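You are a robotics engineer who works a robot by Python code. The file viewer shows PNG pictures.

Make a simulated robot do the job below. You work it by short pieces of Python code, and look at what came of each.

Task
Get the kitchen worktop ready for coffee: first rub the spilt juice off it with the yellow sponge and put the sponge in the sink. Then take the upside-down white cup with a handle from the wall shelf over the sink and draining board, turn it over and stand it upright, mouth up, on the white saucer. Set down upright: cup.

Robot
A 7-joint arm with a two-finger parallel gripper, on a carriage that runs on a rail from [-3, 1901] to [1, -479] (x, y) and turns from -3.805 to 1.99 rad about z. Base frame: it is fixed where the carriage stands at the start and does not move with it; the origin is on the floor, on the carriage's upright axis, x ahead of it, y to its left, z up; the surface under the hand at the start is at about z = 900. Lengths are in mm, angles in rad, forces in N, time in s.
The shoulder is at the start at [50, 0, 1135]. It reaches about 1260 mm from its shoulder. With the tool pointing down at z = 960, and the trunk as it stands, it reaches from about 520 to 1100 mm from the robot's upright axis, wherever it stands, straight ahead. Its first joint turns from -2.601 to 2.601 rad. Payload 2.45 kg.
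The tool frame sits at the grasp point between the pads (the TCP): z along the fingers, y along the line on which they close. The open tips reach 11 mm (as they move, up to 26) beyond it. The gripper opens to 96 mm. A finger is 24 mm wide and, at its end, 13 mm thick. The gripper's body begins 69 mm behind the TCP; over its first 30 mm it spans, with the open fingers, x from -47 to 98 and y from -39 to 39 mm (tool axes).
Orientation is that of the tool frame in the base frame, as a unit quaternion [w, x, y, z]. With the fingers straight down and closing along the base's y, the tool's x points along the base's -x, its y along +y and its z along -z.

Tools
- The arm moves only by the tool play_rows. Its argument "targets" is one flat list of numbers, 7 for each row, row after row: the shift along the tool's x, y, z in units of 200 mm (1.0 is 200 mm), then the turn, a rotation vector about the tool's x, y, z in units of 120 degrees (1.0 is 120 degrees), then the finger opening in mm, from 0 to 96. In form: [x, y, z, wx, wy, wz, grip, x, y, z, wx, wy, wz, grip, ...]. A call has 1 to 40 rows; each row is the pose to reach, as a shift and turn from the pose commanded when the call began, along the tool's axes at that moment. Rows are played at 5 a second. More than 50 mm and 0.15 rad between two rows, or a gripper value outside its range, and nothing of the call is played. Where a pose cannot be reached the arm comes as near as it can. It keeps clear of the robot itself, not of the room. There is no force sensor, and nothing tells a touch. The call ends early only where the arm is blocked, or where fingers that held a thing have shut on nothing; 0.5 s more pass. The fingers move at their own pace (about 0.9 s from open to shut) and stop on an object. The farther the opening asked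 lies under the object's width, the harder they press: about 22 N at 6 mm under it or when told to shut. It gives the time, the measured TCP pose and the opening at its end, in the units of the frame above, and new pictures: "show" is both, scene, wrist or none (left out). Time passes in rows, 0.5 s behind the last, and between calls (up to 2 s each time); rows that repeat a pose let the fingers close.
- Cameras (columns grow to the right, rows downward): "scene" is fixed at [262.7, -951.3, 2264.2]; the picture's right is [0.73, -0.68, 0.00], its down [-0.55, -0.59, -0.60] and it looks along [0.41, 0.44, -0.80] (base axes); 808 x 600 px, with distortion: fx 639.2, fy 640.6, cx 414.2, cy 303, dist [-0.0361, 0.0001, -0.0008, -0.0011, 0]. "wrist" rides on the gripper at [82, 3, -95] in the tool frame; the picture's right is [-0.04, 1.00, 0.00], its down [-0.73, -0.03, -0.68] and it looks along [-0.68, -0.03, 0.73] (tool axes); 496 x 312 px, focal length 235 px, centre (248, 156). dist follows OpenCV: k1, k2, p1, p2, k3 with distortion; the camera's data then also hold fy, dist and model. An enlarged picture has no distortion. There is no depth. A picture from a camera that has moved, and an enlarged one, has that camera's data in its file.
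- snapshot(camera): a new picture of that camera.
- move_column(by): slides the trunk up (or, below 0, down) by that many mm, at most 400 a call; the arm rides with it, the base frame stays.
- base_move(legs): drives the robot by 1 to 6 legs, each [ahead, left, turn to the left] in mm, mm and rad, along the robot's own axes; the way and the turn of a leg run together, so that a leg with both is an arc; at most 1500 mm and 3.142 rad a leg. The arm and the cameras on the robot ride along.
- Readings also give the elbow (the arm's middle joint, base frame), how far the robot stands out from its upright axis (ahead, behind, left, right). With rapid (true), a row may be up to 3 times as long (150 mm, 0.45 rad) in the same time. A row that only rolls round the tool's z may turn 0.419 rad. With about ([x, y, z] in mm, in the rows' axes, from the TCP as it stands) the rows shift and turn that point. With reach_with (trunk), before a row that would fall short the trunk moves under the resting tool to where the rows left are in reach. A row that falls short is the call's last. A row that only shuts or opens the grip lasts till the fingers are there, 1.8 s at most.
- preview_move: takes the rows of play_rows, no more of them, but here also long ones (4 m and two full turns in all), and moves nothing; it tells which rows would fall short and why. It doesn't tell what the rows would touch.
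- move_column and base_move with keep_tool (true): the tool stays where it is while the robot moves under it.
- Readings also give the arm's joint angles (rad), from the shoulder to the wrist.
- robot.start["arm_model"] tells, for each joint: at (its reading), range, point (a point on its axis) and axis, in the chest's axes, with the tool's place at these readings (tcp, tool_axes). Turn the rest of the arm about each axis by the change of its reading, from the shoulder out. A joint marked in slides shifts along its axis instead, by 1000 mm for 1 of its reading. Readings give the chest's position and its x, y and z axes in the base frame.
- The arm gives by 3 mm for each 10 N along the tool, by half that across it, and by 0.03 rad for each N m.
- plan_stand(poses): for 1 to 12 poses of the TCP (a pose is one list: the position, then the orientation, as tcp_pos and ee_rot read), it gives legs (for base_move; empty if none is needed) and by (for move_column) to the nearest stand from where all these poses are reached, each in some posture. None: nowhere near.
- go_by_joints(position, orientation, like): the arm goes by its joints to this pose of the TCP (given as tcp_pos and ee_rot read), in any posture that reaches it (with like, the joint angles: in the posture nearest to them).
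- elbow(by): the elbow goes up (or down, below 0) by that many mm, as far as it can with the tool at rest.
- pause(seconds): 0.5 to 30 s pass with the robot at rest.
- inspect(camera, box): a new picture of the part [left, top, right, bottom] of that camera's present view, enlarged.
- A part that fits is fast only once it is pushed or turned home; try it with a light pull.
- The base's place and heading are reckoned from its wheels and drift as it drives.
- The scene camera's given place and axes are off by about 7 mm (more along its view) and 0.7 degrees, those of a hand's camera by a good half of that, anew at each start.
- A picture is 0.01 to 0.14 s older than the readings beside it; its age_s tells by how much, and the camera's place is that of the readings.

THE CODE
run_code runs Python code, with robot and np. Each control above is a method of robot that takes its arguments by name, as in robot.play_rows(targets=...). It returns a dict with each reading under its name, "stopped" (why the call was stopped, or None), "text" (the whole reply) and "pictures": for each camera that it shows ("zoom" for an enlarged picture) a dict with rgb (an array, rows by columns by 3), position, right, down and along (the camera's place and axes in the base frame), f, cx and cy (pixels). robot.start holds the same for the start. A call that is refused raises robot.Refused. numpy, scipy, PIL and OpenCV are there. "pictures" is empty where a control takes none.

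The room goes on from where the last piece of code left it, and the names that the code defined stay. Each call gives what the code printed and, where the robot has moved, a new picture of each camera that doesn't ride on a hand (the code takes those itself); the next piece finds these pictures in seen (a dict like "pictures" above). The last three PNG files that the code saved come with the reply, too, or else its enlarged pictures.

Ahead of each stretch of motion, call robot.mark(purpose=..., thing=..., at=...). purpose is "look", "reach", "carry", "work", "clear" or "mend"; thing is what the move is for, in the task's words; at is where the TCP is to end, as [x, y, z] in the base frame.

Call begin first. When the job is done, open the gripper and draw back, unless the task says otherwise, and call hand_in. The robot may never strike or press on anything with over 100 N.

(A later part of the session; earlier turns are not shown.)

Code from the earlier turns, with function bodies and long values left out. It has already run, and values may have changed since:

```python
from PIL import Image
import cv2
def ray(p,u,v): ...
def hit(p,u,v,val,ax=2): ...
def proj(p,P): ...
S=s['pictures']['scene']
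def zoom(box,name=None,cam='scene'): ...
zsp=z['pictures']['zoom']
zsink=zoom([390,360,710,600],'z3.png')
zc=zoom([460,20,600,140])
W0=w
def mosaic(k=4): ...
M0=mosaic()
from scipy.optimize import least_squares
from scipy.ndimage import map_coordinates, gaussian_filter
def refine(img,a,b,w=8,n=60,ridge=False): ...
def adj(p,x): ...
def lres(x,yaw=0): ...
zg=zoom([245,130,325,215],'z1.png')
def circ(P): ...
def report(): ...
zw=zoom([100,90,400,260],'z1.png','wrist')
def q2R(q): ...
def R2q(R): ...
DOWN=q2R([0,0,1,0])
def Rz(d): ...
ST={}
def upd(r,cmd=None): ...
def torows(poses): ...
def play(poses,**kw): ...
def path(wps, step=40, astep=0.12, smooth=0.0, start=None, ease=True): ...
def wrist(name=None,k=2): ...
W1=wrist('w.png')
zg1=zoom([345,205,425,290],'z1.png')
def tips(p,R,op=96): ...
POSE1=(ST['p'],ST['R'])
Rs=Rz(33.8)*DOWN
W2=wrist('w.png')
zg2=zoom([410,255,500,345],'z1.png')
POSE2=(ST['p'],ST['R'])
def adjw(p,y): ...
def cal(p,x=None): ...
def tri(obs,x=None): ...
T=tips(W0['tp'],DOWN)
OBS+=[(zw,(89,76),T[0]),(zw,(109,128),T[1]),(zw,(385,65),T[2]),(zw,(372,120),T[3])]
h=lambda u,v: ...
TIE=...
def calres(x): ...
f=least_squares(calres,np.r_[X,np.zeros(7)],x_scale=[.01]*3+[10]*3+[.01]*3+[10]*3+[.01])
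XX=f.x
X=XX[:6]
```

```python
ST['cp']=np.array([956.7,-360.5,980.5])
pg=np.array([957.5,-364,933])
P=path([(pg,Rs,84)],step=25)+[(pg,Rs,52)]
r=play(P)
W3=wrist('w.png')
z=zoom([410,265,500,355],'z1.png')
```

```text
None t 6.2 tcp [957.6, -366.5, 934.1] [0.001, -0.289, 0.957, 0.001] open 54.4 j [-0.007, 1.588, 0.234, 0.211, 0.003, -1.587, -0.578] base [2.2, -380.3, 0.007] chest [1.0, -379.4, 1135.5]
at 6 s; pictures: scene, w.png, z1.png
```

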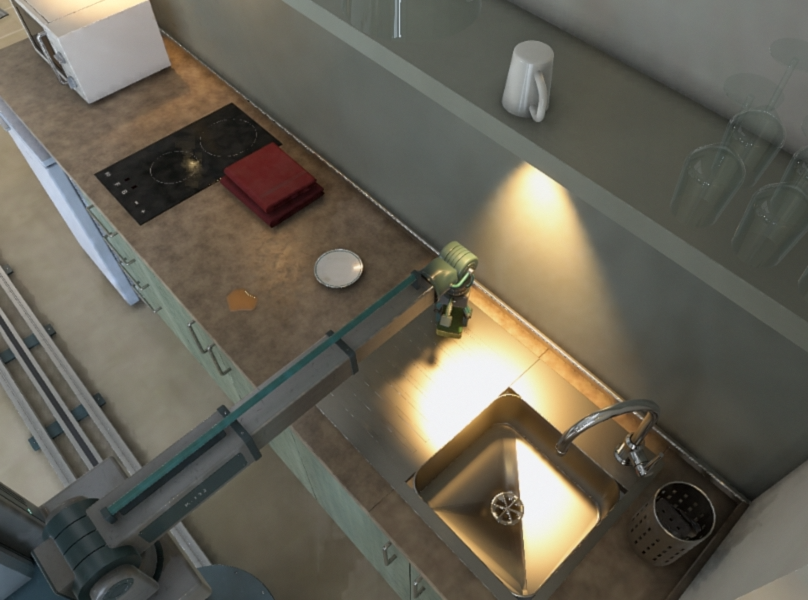

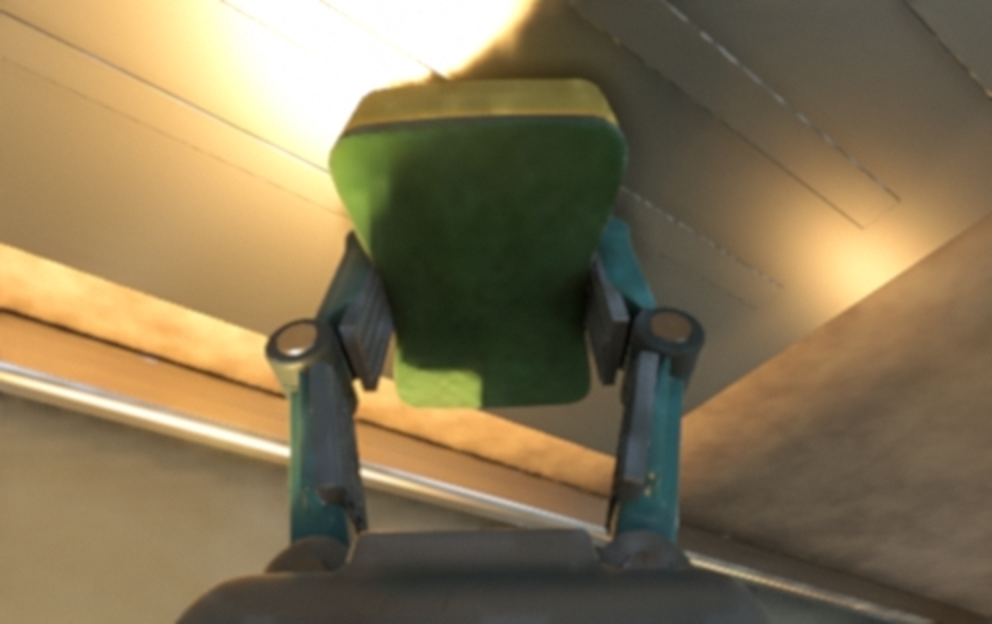

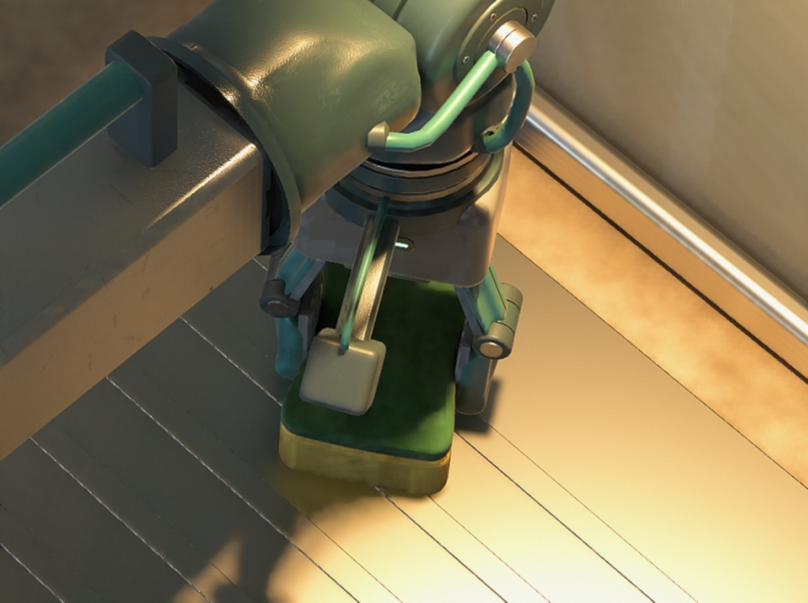

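```python
robot.mark(purpose='carry',thing='yellow sponge',at=[600,-35,950])
ST['g']=48
r=play(path([(pg+[-3,2,55],Rs,48),([625,-60,985],DOWN,48),([600,-35,950],DOWN,48)],step=42,smooth=.8))
W4=wrist('w.png')
z=zoom([200,250,320,350],'z1.png')
```

```text
None t 9.8 tcp [601.4, -35.2, 949.4] [0.003, -0.002, 1.0, -0.001] open 46.8 j [-0.553, 1.62, 0.105, 0.084, -0.005, -1.616, 0.557] base [2.2, -380.3, 0.007] chest [1.1, -379.5, 1135.5]
at 10 s; pictures: scene, w.png, z1.png
```

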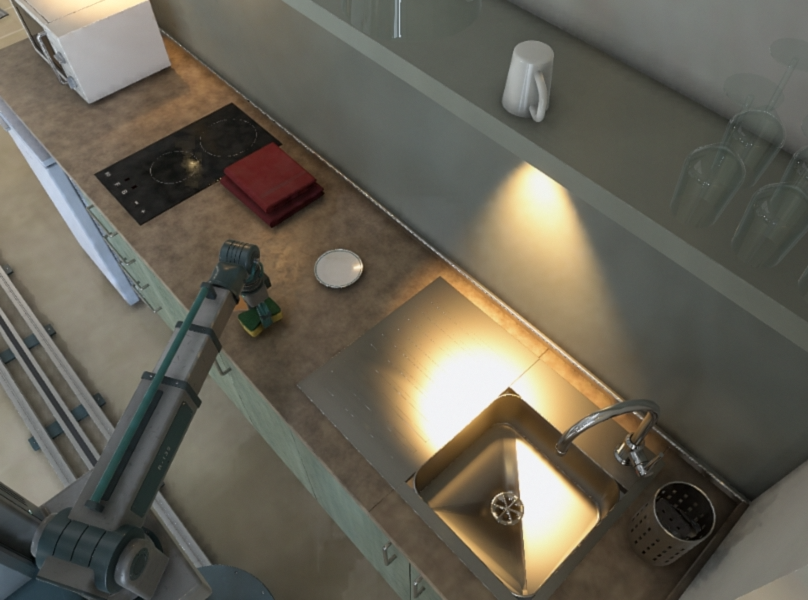

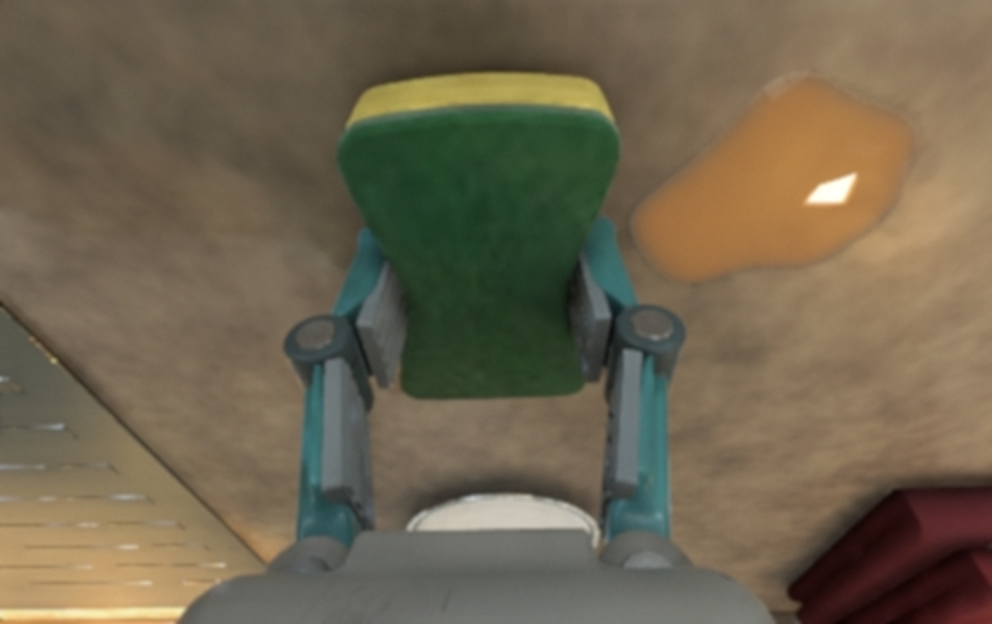

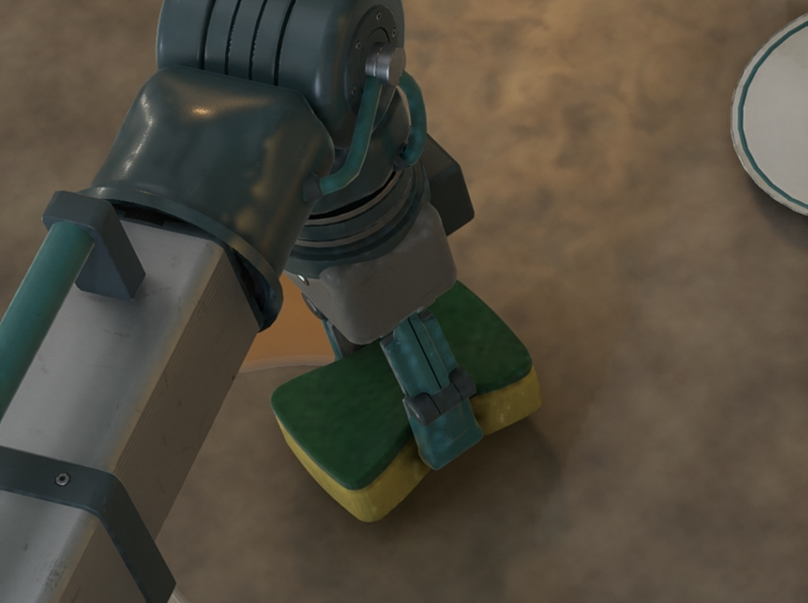

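```python
print([hit(cal(W4),*h(u,v),900) for u,v in [(630,225),(690,284),(800,72),(916,140),(850,243)]])
print('tip',hit(cal(z),460,452,-35.2-23.4-11,1),'sponge bottom',hit(cal(z),378,519,-35.2-31,1))
robot.mark(purpose='work',thing='spilt juice',at=[600,-35,930])
zwp=930
P=path([([600,-35,zwp],DOWN,48)],step=12)
P+=path([([600,140,zwp],DOWN,48)],step=20,start=P[-1])
P+=path([([600,-35,zwp],DOWN,48)],step=20,start=P[-1])
r=play(P)
W5=wrist('w.png')
z=zoom([200,250,320,350],'z1.png')
```

```text
[array([607.646,  12.815, 900.   ]), array([635.639,  40.617, 900.   ]), array([559.255,  52.371, 900.   ]), array([580.243,  96.124, 900.   ]), array([618.378,  94.136, 900.   ])]
tip [602.854 -69.6   923.456] sponge bottom [561.204 -66.2   912.113]
None t 14.8 tcp [602.8, -33.7, 930.1] [0.001, -0.001, 1.0, -0.001] open 50.0 j [-0.552, 1.588, 0.103, 0.086, -0.002, -1.587, 0.557] base [2.2, -380.3, 0.007] chest [1.0, -379.4, 1135.5]
at 15 s; pictures: scene, w.png, z1.png
```

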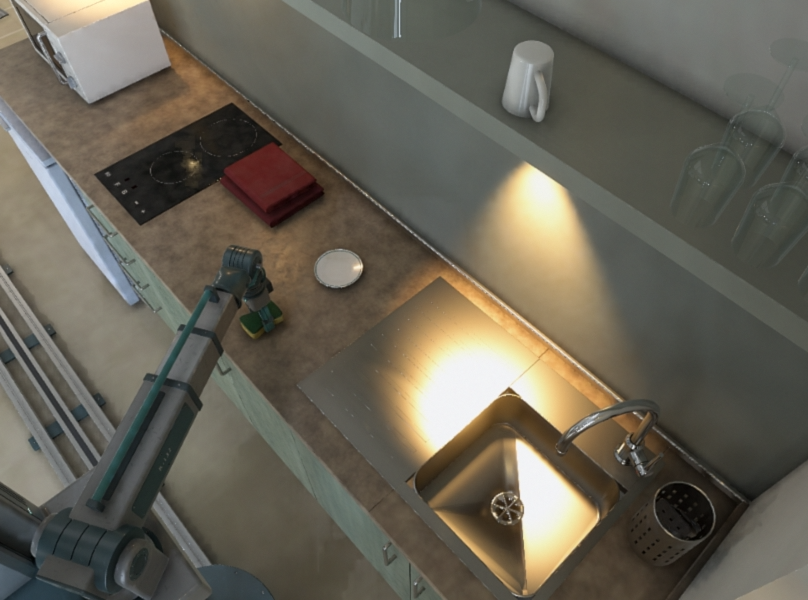

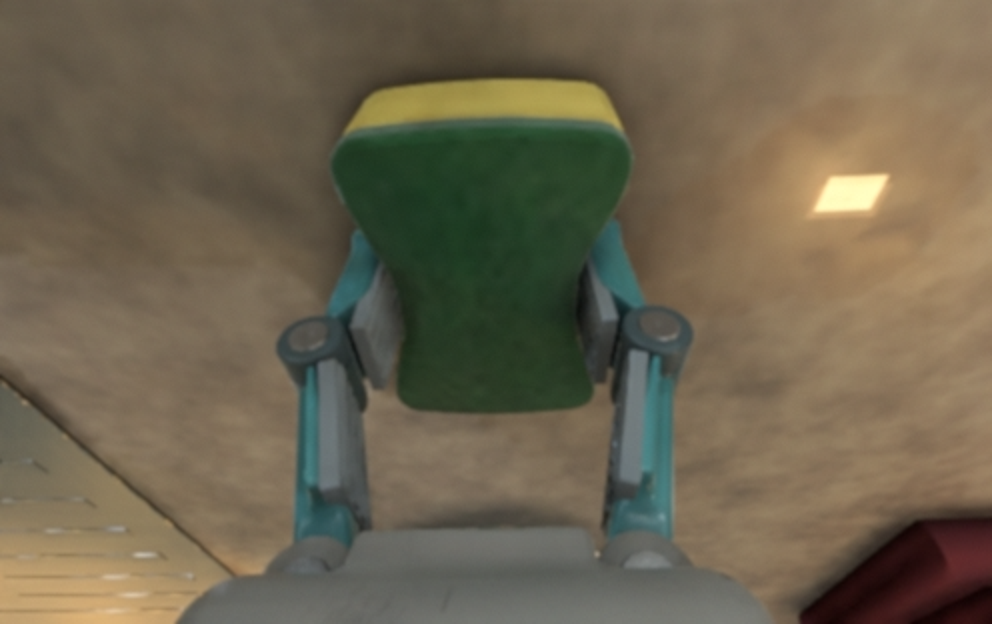

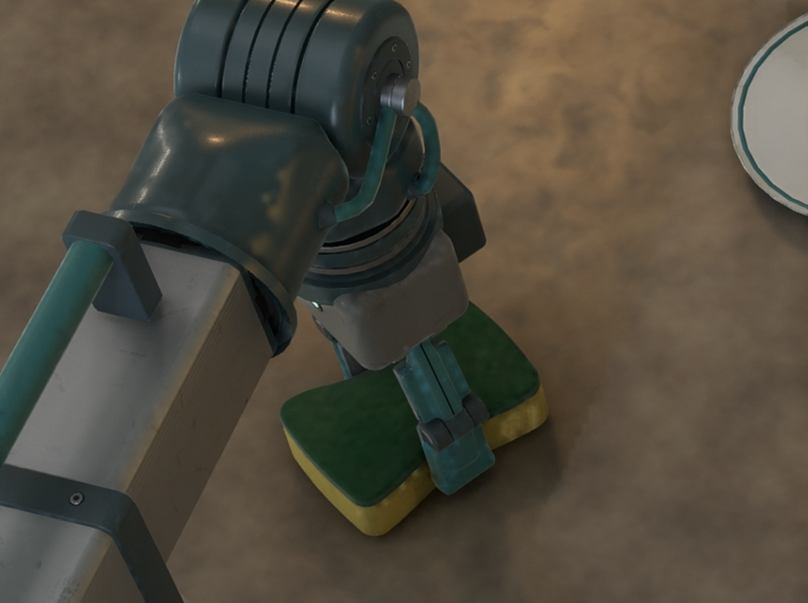

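```python
robot.mark(purpose='work',thing='spilt juice',at=[600,-35,929])
zwp=929
P=path([([588,130,zwp],DOWN,48)],step=22)
P+=path([([588,-15,zwp],DOWN,48)],step=22,start=P[-1])
P+=path([([608,20,zwp],DOWN,48),([608,130,zwp],DOWN,48)],step=22,start=P[-1],smooth=.7)
P+=path([([600,-35,zwp],DOWN,48)],step=22,start=P[-1])
print(len(P))
r=play(P)
W6=wrist('w.png')
z=zoom([290,10,496,190],'z1.png','wrist')
```

```text
34
None t 22.0 tcp [600.5, -34.3, 930.1] [0.001, -0.001, 1.0, -0.001] open 50.0 j [-0.553, 1.587, 0.101, 0.087, -0.002, -1.587, 0.559] base [2.2, -380.3, 0.007] chest [1.0, -379.4, 1135.5]
at 22 s; pictures: scene, w.png, z1.png
```

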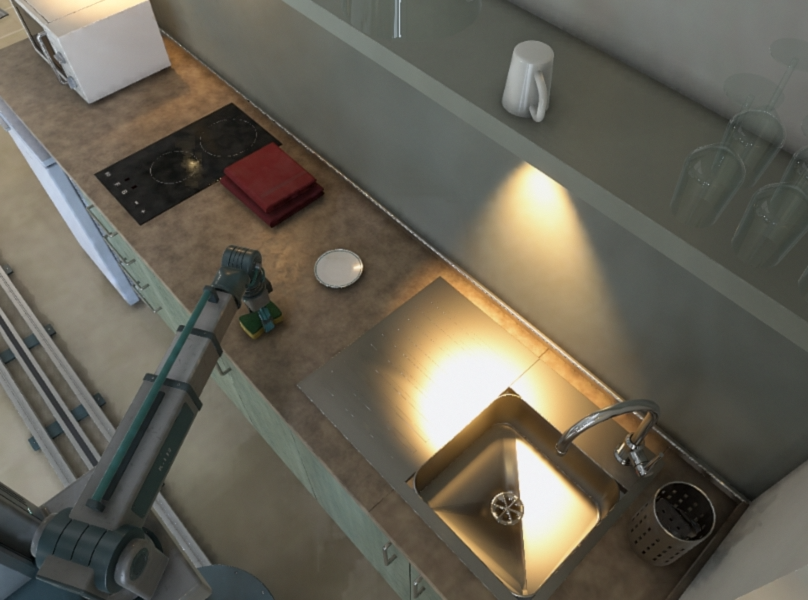

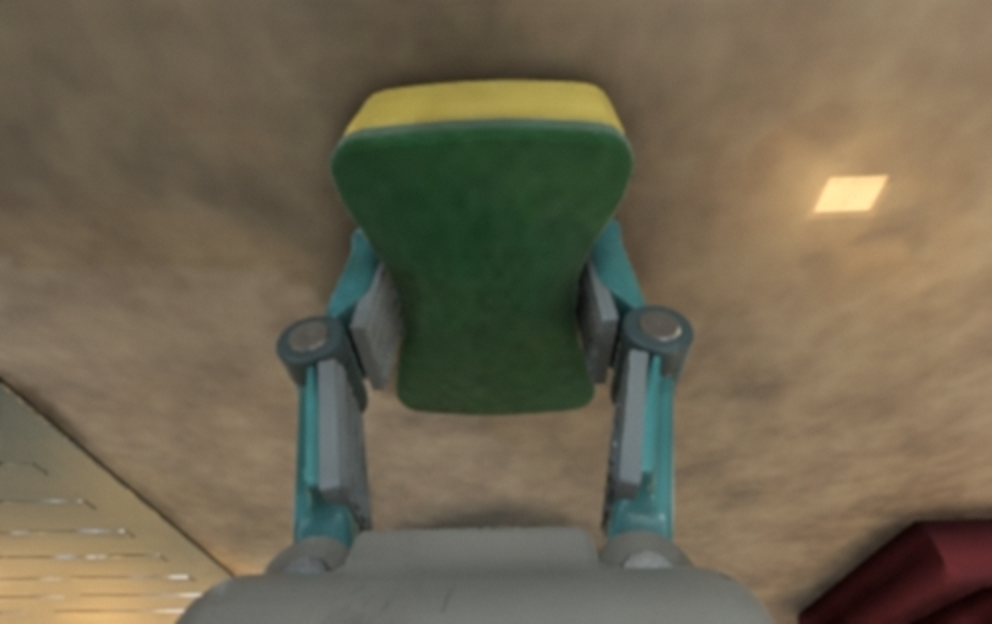

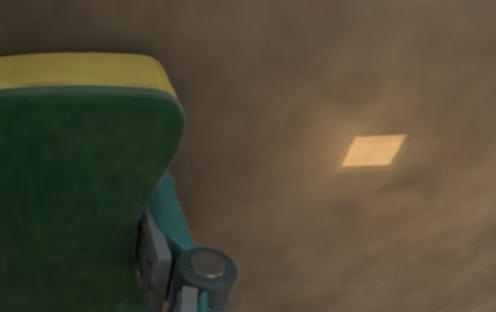

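```python
def ortho(p,x0,x1,y0,y1,zz=900,k=2):
    xs=np.arange(x1,x0,-1/k);ys=np.arange(y1,y0,-1/k)
    G=np.stack(np.meshgrid(xs,ys,indexing='ij'),-1);P=np.c_[G.reshape(-1,2),np.full(G.size//2,zz)]
    uv=proj(cal(p),P).reshape(len(xs),len(ys),2).astype(np.float32)
    return cv2.remap(p['rgb'],uv[...,0],uv[...,1],cv2.INTER_LINEAR)
def chroma(o):
    o=gaussian_filter(o.astype(float),(2,2,0))+1;c=np.log(o[...,0]/o[...,2])
    return np.repeat(np.clip((c-.3)/.5*255,0,255).astype(np.uint8)[...,None],3,2)
O=[ortho(p,520,720,-40,200) for p in (W4,W5,W6)]
Image.fromarray(np.vstack([np.hstack(O),np.hstack([chroma(o) for o in O])])).save('o.png')
```

```text
at 22 s; pictures: o.png
```

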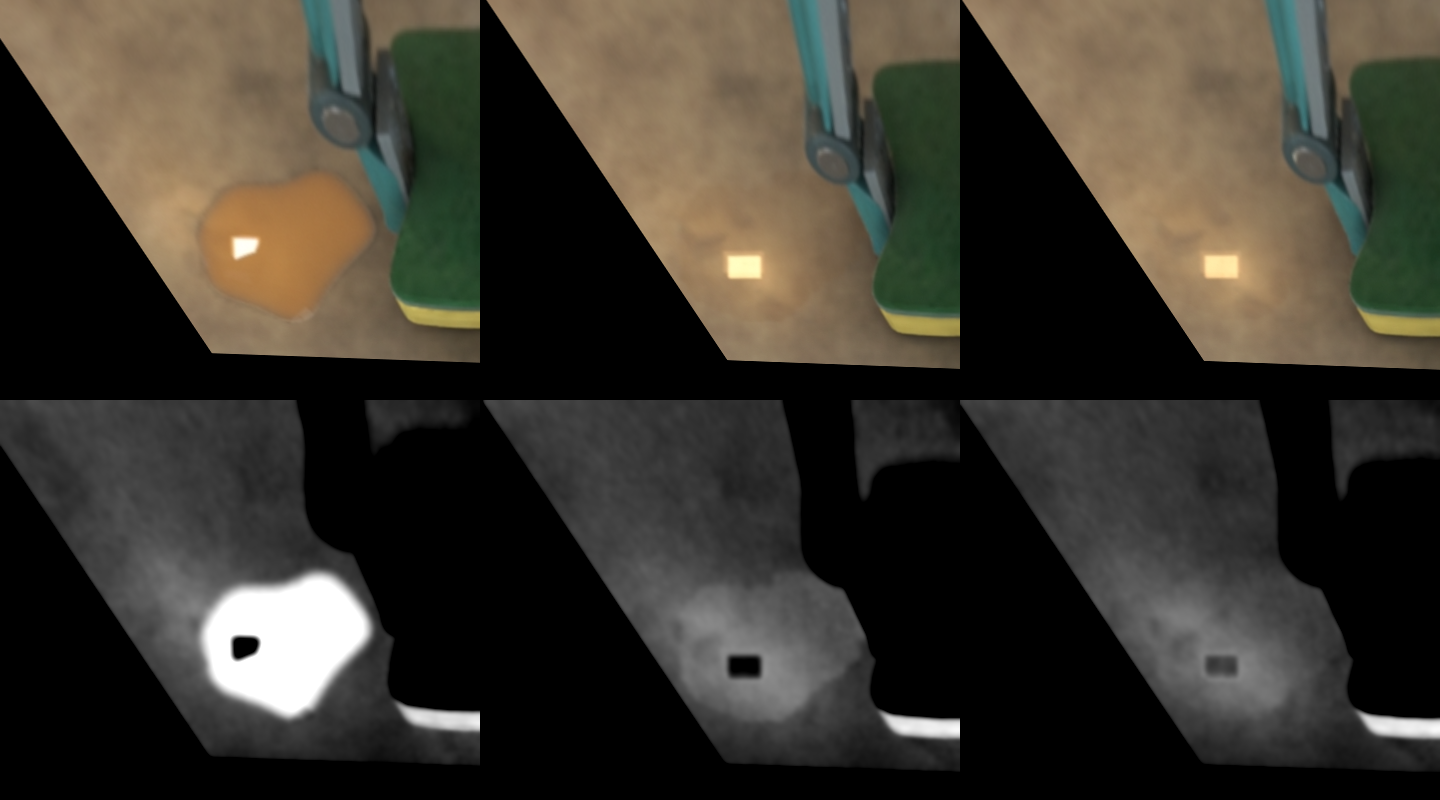

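```python
robot.mark(purpose='work',thing='spilt juice',at=[600,-35,928])
zwp=928
P=path([([598,125,zwp],DOWN,48)],step=24)
P+=path([([598,-10,zwp],DOWN,48)],step=24,start=P[-1])
P+=path([([600,125,zwp],DOWN,48)],step=24,start=P[-1])
P+=path([([600,-35,zwp],DOWN,48)],step=24,start=P[-1])
r=play(P)
W7=wrist('w.png')
O=[ortho(p,520,720,-40,200) for p in (W5,W6,W7)]
Image.fromarray(np.vstack([np.hstack(O),np.hstack([chroma(o) for o in O])])).save('o.png')
for o in O: print(o[260:272,252:270].mean((0,1)),o[200:230,320:350].mean((0,1)),o[120:150,250:280].mean((0,1)))
```

```text
None t 28.5 tcp [599.2, -34.8, 927.2] [0.001, -0.001, 1.0, 0.0] open 50.0 j [-0.553, 1.585, 0.099, 0.087, 0.0, -1.583, 0.559] base [2.2, -380.3, 0.007] chest [0.9, -379.4, 1135.5]
[254.856 252.514 191.583] [127.476 106.449  80.288] [135.058 115.589  90.501]
[254.769 232.157 166.324] [126.041 107.053  82.082] [135.126 115.788  90.657]
[254.676 212.745 149.273] [132.013 112.774  87.49 ] [141.593 121.33   95.264]
at 29 s; pictures: scene, w.png, o.png
```

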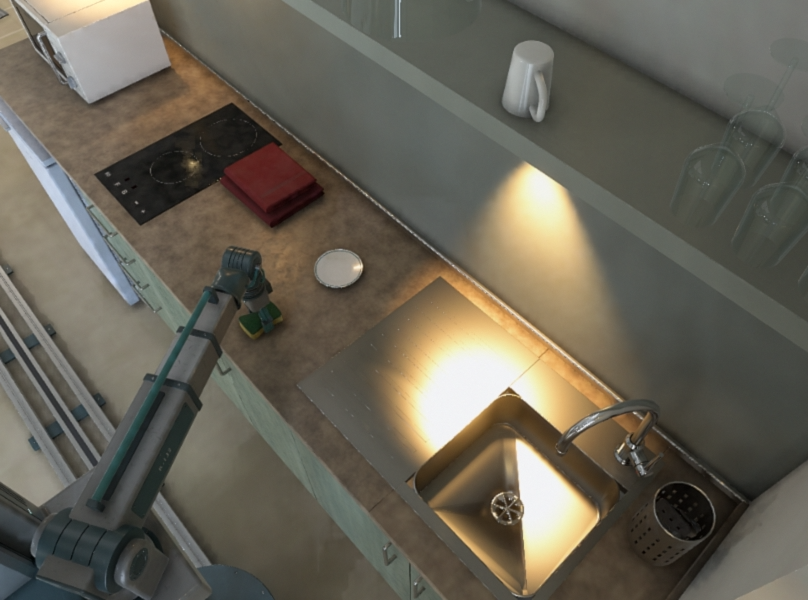

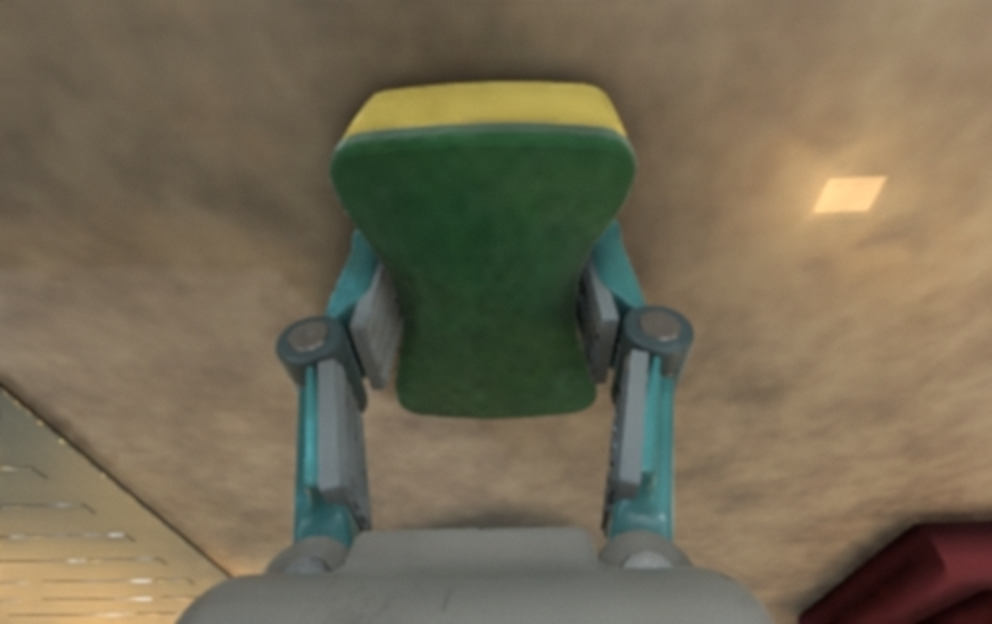

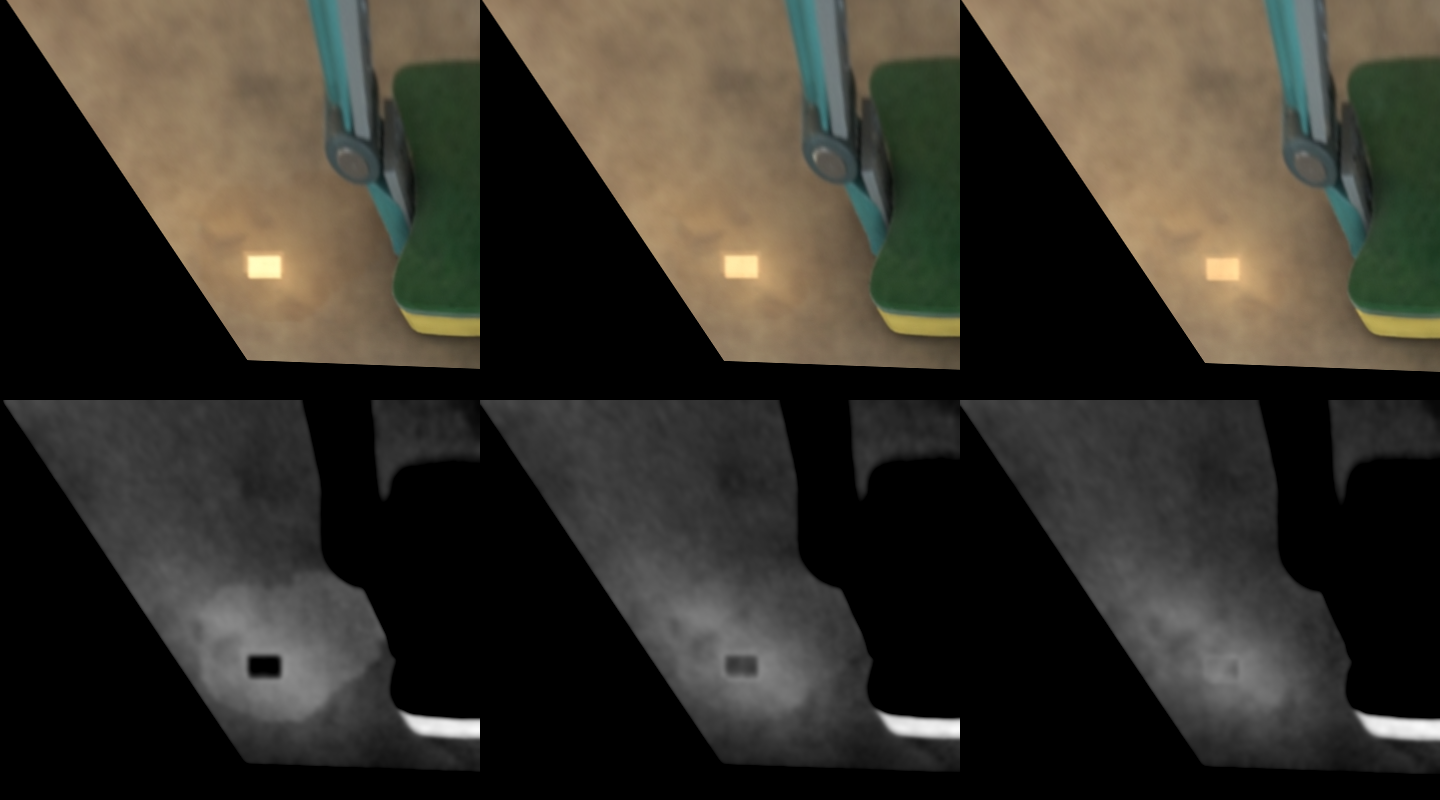

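```python
for zz in (1000,1050,1100,1150): print('spout',hit(cal(M0),1176*2,938*2,zz))
print('tap base',hit(cal(M0),1304*2,942*2,902))
robot.mark(purpose='carry',thing='yellow sponge',at=[735,-690,785])
r=play(path([([600,-38,985],DOWN,48),([725,-660,990],DOWN,48),([735,-690,950],DOWN,48)],step=46,smooth=.9))
W8=wrist('w.png')
zspill2=zoom([190,255,300,345],'z1.png')
```

```text
spout [ 845.657 -796.761 1000.   ]
spout [ 822.779 -803.424 1050.   ]
spout [ 799.901 -810.087 1100.   ]
spout [ 777.022 -816.749 1150.   ]
tap base [ 991.785 -884.425  902.   ]
None t 32.6 tcp [733.6, -689.5, 950.6] [0.0, -0.001, 1.0, -0.002] open 49.8 j [0.433, 1.614, 0.15, 0.14, -0.003, -1.613, -0.428] base [2.2, -380.3, 0.007] chest [1.3, -379.5, 1135.5]
at 33 s; pictures: scene, w.png, z1.png
```

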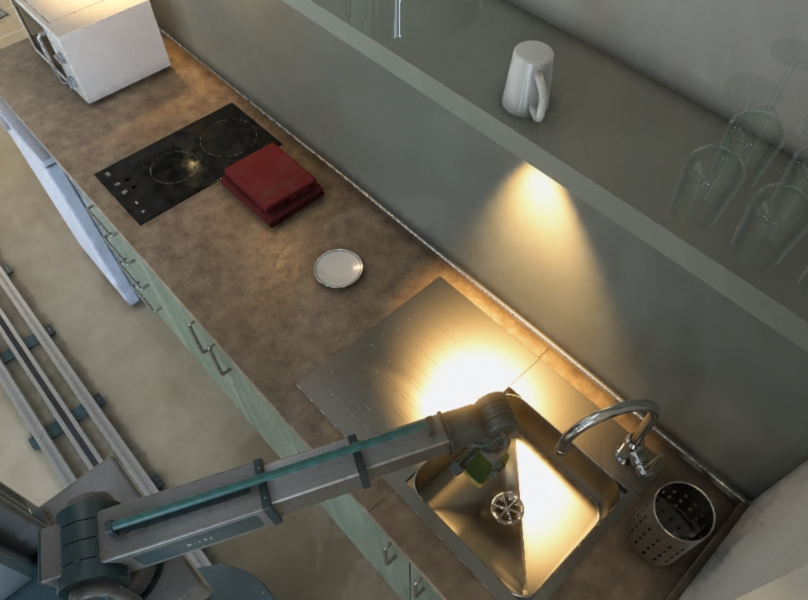

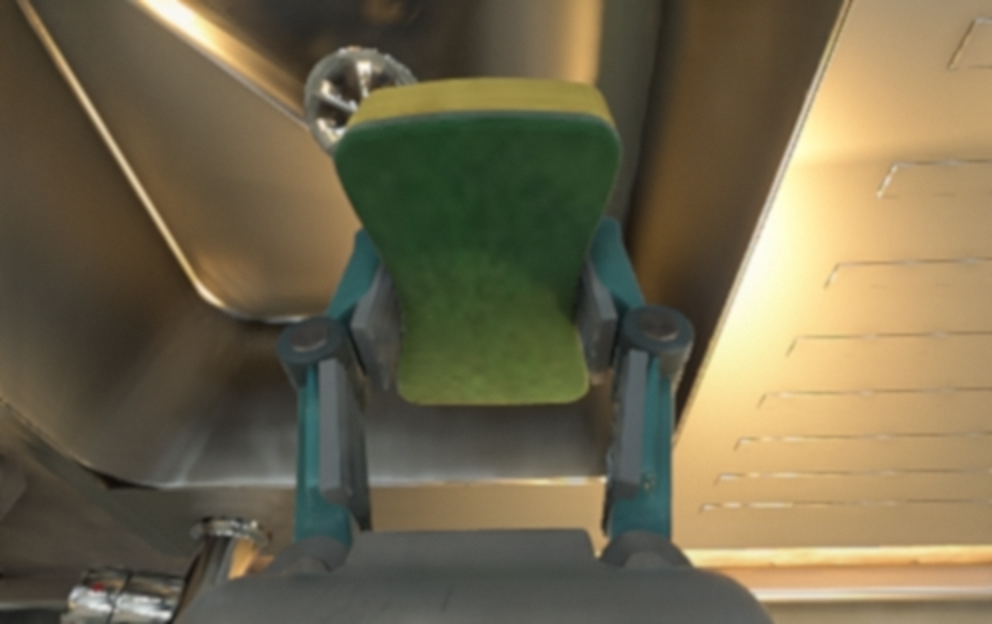

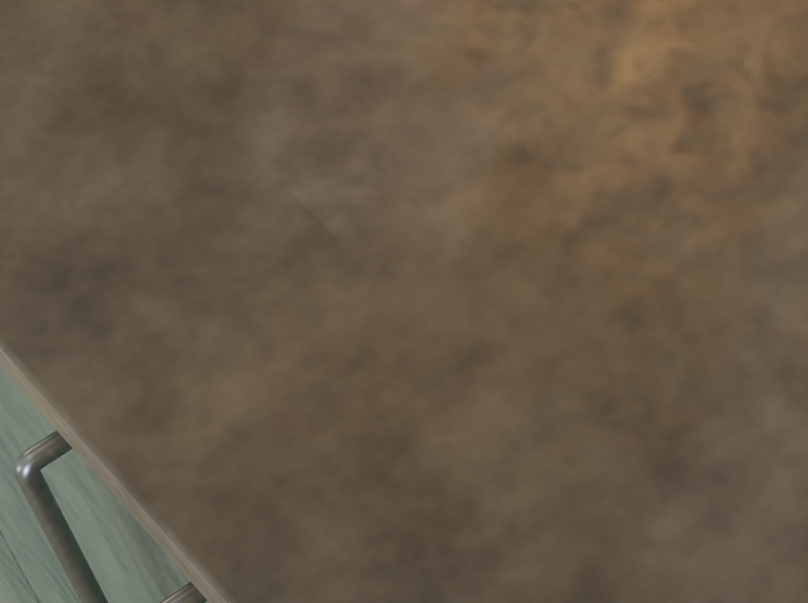

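```python
print('drain',tri([(W8,h(361,106)),(zsink,(294,368))]))
print('tap',tri([(W8,h(231,533)),(M0,(1304*2,942*2))]))
print('upstand top',hit(cal(W1),*h(500,441),1085,0),hit(cal(W1),*h(500,415),900),hit(cal(W1),*h(500,452),1097,0))
m=cal(M0)
for xw in (1085,1090,1095,1100):
    print(xw,'upstand/wall line',hit(m,1567*2,1043*2,xw,0),hit(cal(W1),*h(500,451),xw,0),'shelf',hit(cal(zc),480,3,xw,0),hit(cal(zc),808,178,xw,0))
zc=zoom([480,32,580,132],'z1.png');print(zc['rgb'].shape)
zg3=zoom([430,385,550,495],'z2.png');POSE3=(ST['p'],ST['R'])
zjug=zoom([310,0,530,80],'z3.png')
```

```text
drain (array([ 750.127, -768.808,  753.762]), array([ 3.091,  0.122,  1.012, -3.091, -0.122, -1.012]))
tap (array([ 988.421, -886.017,  905.682]), array([ 1.063,  1.336,  0.645, -1.063, -1.336, -0.645]))
upstand top [1085.    -148.14   916.391] [1077.866 -147.737  900.   ] [1097.    -148.481  917.788]
1085 upstand/wall line [ 1085.    -1140.007   933.533] [1085.    -148.239  924.081] shelf [1085.    -400.223 1690.498] [1085.    -532.166 1690.235]
1090 upstand/wall line [ 1090.    -1141.074   925.395] [1090.    -148.336  921.131] shelf [1090.    -396.77  1686.986] [1090.    -529.519 1686.721]
1095 upstand/wall line [ 1095.    -1142.141   917.258] [1095.    -148.432  918.182] shelf [1095.    -393.317 1683.474] [1095.    -526.872 1683.207]
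1100 upstand/wall line [ 1100.    -1143.208   909.12 ] [1100.    -148.529  915.233] shelf [1100.    -389.864 1679.961] [1100.    -524.225 1679.693]
(603, 808, 3)
at 33 s; pictures: z1.png, z2.png, z3.png
```

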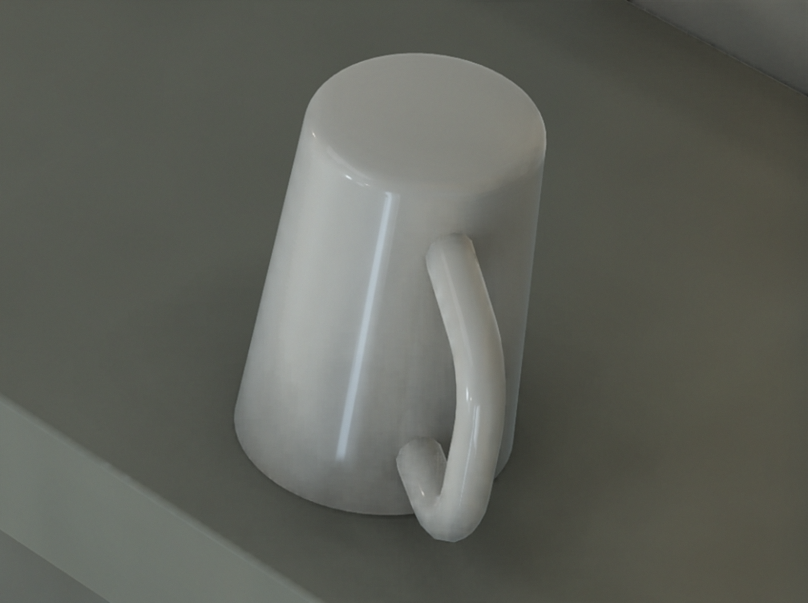

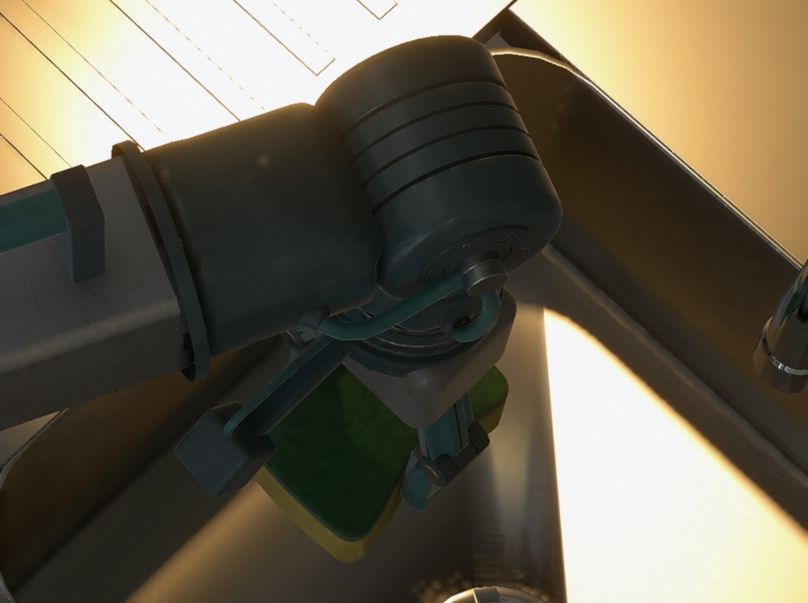

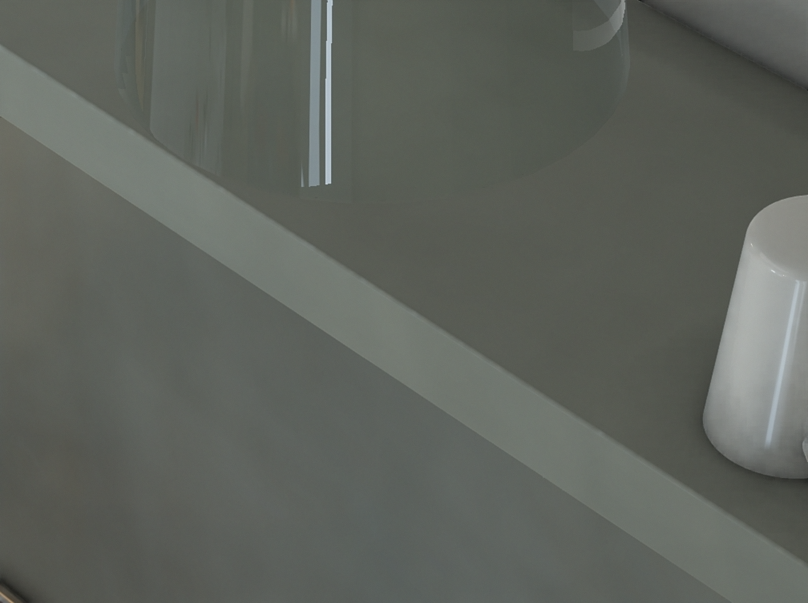

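```python
robot.mark(purpose='carry',thing='yellow sponge',at=[740,-695,788])
ps=np.array([740,-695,788.])
r=play(path([(ps,DOWN,48)],step=32))
robot.mark(purpose='clear',thing='yellow sponge',at=[740,-695,788])
r=play([(ps,DOWN,84)])
W9=wrist('w.png')
# cup model fit
def cupfit(zs):
    p=cal(zc)
    c0,r0=circ(np.array([hit(p,*uv,zs+1) for uv in [(234,422),(243,452),(268,479),(310,502),(355,513),(400,516),(498,477),(510,455)]]))
    best=None
    for H in np.arange(70,100,.25):
        c1,r1=circ(np.array([hit(p,*uv,zs+H) for uv in [(310,101),(335,73),(370,58),(415,53),(465,61),(510,84),(540,116)]]))
        e=np.linalg.norm(c1-c0)
        if best is None or e<best[0]: best=(e,H,c1,r1)
    print(zs,'rim',c0,r0,'top',best,'edge',hit(p,0,395,zs),hit(p,323,602,zs),hit(p,0,529,hit(p,0,395,zs)[0],0))
    return c0,r0,best[1],best[3]
c0,r0,H,r1=cupfit(1682)
for az in (-105,-110,-115,-120,-125):
    e=Rz(az).apply([1,0,0]);n=Rz(az).apply([0,1,0]);out=[]
    for uv in [(449,254),(421,458),(478,370),(474,460),(452,522)]:
        o,d=ray(cal(zc),*uv);P=o+d*((np.r_[c0,0]-o)@n)/(d@n);out.append([(P-np.r_[c0,0])@e,P[2]-1682])
    print(az,np.round(out,1).tolist())
print('jug',circ(np.array([hit(cal(zjug),*uv,1682) for uv in [(118,90),(150,135),(220,178),(320,200),(450,197),(560,155),(630,70)]])))
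print('glass',hit(cal(M0),1440*2,455*2,1682),hit(cal(M0),1530*2,385*2,1682))
```

```text
None t 34.4 tcp [741.1, -696.9, 788.4] [0.001, 0.0, 1.0, -0.002] open 49.8 j [0.436, 1.401, 0.159, 0.15, -0.003, -1.4, -0.431] base [2.2, -380.3, 0.007] chest [1.2, -379.4, 1135.5]
None t 35.3 tcp [741.1, -696.9, 788.4] [0.001, 0.0, 1.0, -0.002] open 84.0 j [0.436, 1.401, 0.159, 0.15, -0.003, -1.4, -0.431] base [2.2, -380.3, 0.007] chest [1.2, -379.4, 1135.5]
1682 rim [ 907.673 -512.925] 33.80042345285572 top (np.float64(0.3970718436852339), np.float64(83.25), array([ 907.392, -512.644]), np.float64(26.04762341495758)) edge [ 850.867 -441.968 1682.   ] [ 851.22  -547.127 1682.   ] [ 850.867 -445.327 1643.607]
-105 [[16.1, 58.8], [19.5, 4.8], [33.5, 38.8], [38.1, 17.0], [34.7, -3.2]]
-110 [[18.1, 60.4], [21.7, 7.0], [37.3, 42.3], [42.5, 21.2], [38.7, 0.7]]
-115 [[20.7, 62.5], [24.8, 9.8], [42.5, 46.8], [48.3, 26.5], [44.1, 5.7]]
-120 [[24.3, 65.3], [29.2, 13.6], [49.8, 52.8], [56.5, 33.5], [51.6, 12.4]]
-125 [[29.9, 69.4], [35.9, 19.0], [60.6, 61.3], [68.7, 43.5], [62.9, 21.9]]
jug (array([ 971.47 , -201.314]), np.float64(119.22715938480337))
glass [ 901.384 -796.768 1682.   ] [ 998.485 -801.872 1682.   ]
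at 35 s; pictures: scene, w.png
```

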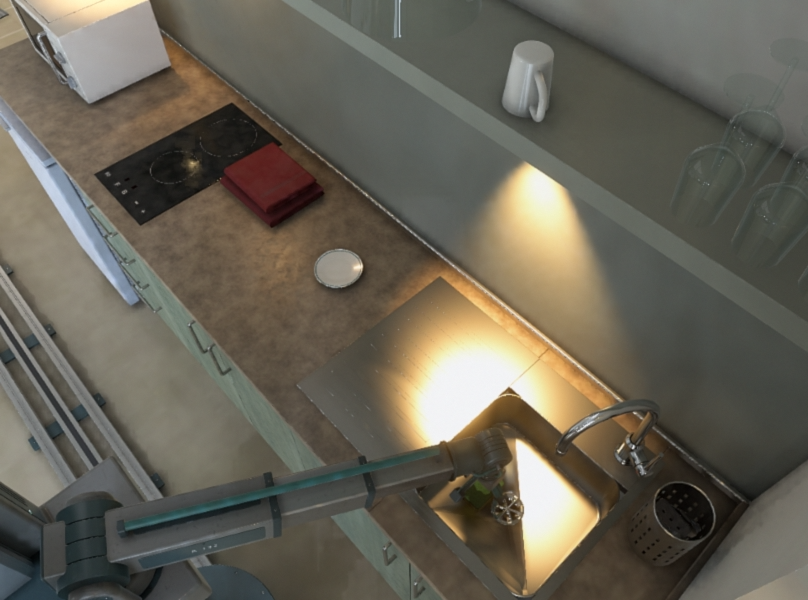

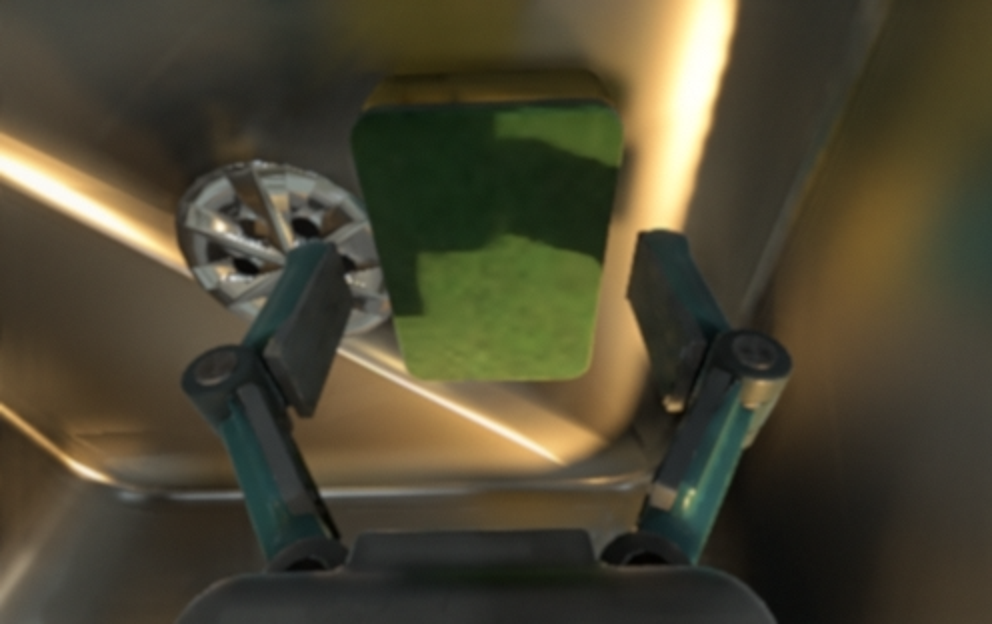

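```python
def intool(p,pose):
    q=dict(cal(p));tp,R=pose
    q['position']=R.inv().apply(q['position']-tp)
    for k in('right','down','along'):q[k]=R.inv().apply(q[k])
    return q
V=[intool(zg,(W0['tp'],DOWN)),intool(zg1,POSE1),intool(zg2,POSE2),intool(zg3,POSE3)]
VW=intool(W0,(W0['tp'],DOWN))
def tri0(obs):
    A=np.zeros((3,3));b=np.zeros(3);rs=[]
    for p,uv in obs:
        o,d=ray(p,*uv);M=np.eye(3)-np.outer(d,d);A+=M;b+=M@o;rs.append((o,M))
    P=np.linalg.solve(A,b);return P,np.linalg.norm(np.concatenate([M@(P-o) for o,M in rs]))
print('body side face y=-39',[hit(V[0],*uv,-38,1) for uv in [(385,335),(474,284),(455,192),(362,255)]])
print('body side face y=-39',[hit(V[1],*uv,-38,1) for uv in [(322,366),(418,300),(413,208),(312,280)]])
print('cable end on cam',tri0([(V[2],(335,330)),(V[3],(230,432))]))
print('cam corner',tri0([(V[0],(176,358)),(V[2],(357,396)),(V[3],(217,496))]))
print('cam corner',tri0([(V[0],(124,337)),(V[2],(293,374)),(V[3],(176,451))]))
print('cam corner',tri0([(V[0],(204,312)),(V[3],(275,450))]))
print('led',tri0([(V[0],(320,268)),(V[2],(404,226)),(V[1],(256,294))]))
print('hub',tri0([(V[1],(400,46)),(V[2],(517,22)),(V[3],(486,279))]))
for yy in (-15,-20,-25): print('box',yy,[hit(V[0],*uv,yy,1) for uv in [(491,219),(480,155)]],[hit(V[1],*uv,yy,1) for uv in [(430,225),(428,156)]])
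print('palm from wrist',[hit(VW,*h(*uv),-69,2) for uv in [(355,534),(590,531)]],[hit(VW,*h(*uv),-75,2) for uv in [(250,577),(710,568)]])
def boxl(lo,hi):
    import itertools
    C=np.array(list(itertools.product(*zip(lo,hi))),float)
    return [(C[i],C[j]) for i in range(8) for j in range(i) if bin(i^j).count('1')==1]
def draw(p,lines,k=1,col=(255,0,0)):
    im=cv2.resize(p['rgb'],None,fx=k,fy=k,interpolation=cv2.INTER_CUBIC)
    for a,b in lines:
        uv=((proj(p,[a,b])+.5)*k-.5)
        cv2.line(im,tuple(int(v*16) for v in uv[0]),tuple(int(v*16) for v in uv[1]),col,1,cv2.LINE_AA,4)
    return im
ls=boxl([-30,-38,-125],[30,38,-75])+boxl([-12,-61,-27],[12,-48,11])
Image.fromarray(np.vstack([np.hstack([draw(V[0],ls),draw(V[1],ls)]),np.hstack([draw(V[2],ls),draw(V[3],ls)])])).save('o.png')
```

```text
body side face y=-39 [array([ 20.132, -38.   , -78.51 ]), array([-21.244, -38.   , -77.937]), array([ -21.12 ,  -38.   , -123.607]), array([  22.045,  -38.   , -119.555])]
body side face y=-39 [array([ 24.546, -38.   , -80.637]), array([-18.913, -38.   , -79.918]), array([ -18.682,  -38.   , -127.221]), array([  25.966,  -38.   , -126.174])]
cable end on cam (array([  85.904,    4.495, -112.927]), np.float64(1.979423000651162))
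cam corner (array([ 94.072,  -5.039, -88.73 ]), np.float64(7.18485737462789))
cam corner (array([ 96.891,  16.567, -92.373]), np.float64(4.873369933104892))
cam corner (array([  75.28 ,   -8.049, -104.557]), np.float64(0.47237193327417726))
led (array([ 26.458,  -9.118, -95.804]), np.float64(1.6127974845652489))
hub (array([  -1.29 ,  -36.783, -196.607]), np.float64(22.3572829231285))
box -15 [array([-46.807, -15.   , -79.436]), array([ -47.461,  -15.   , -110.83 ])] [array([-45.078, -15.   , -79.022]), array([ -45.546,  -15.   , -113.992])]
box -20 [array([-43.988, -20.   , -84.475]), array([ -44.638,  -20.   , -115.736])] [array([-40.873, -20.   , -86.452]), array([ -41.339,  -20.   , -121.202])]
box -25 [array([-41.168, -25.   , -89.514]), array([ -41.815,  -25.   , -120.641])] [array([-36.669, -25.   , -93.881]), array([ -37.131,  -25.   , -128.413])]
palm from wrist [array([ 25.227, -14.662, -69.   ]), array([ 24.673,  14.479, -69.   ])] [array([ 29.231, -23.957, -75.   ]), array([ 29.324,  25.921, -75.   ])]
at 35 s; pictures: o.png
```

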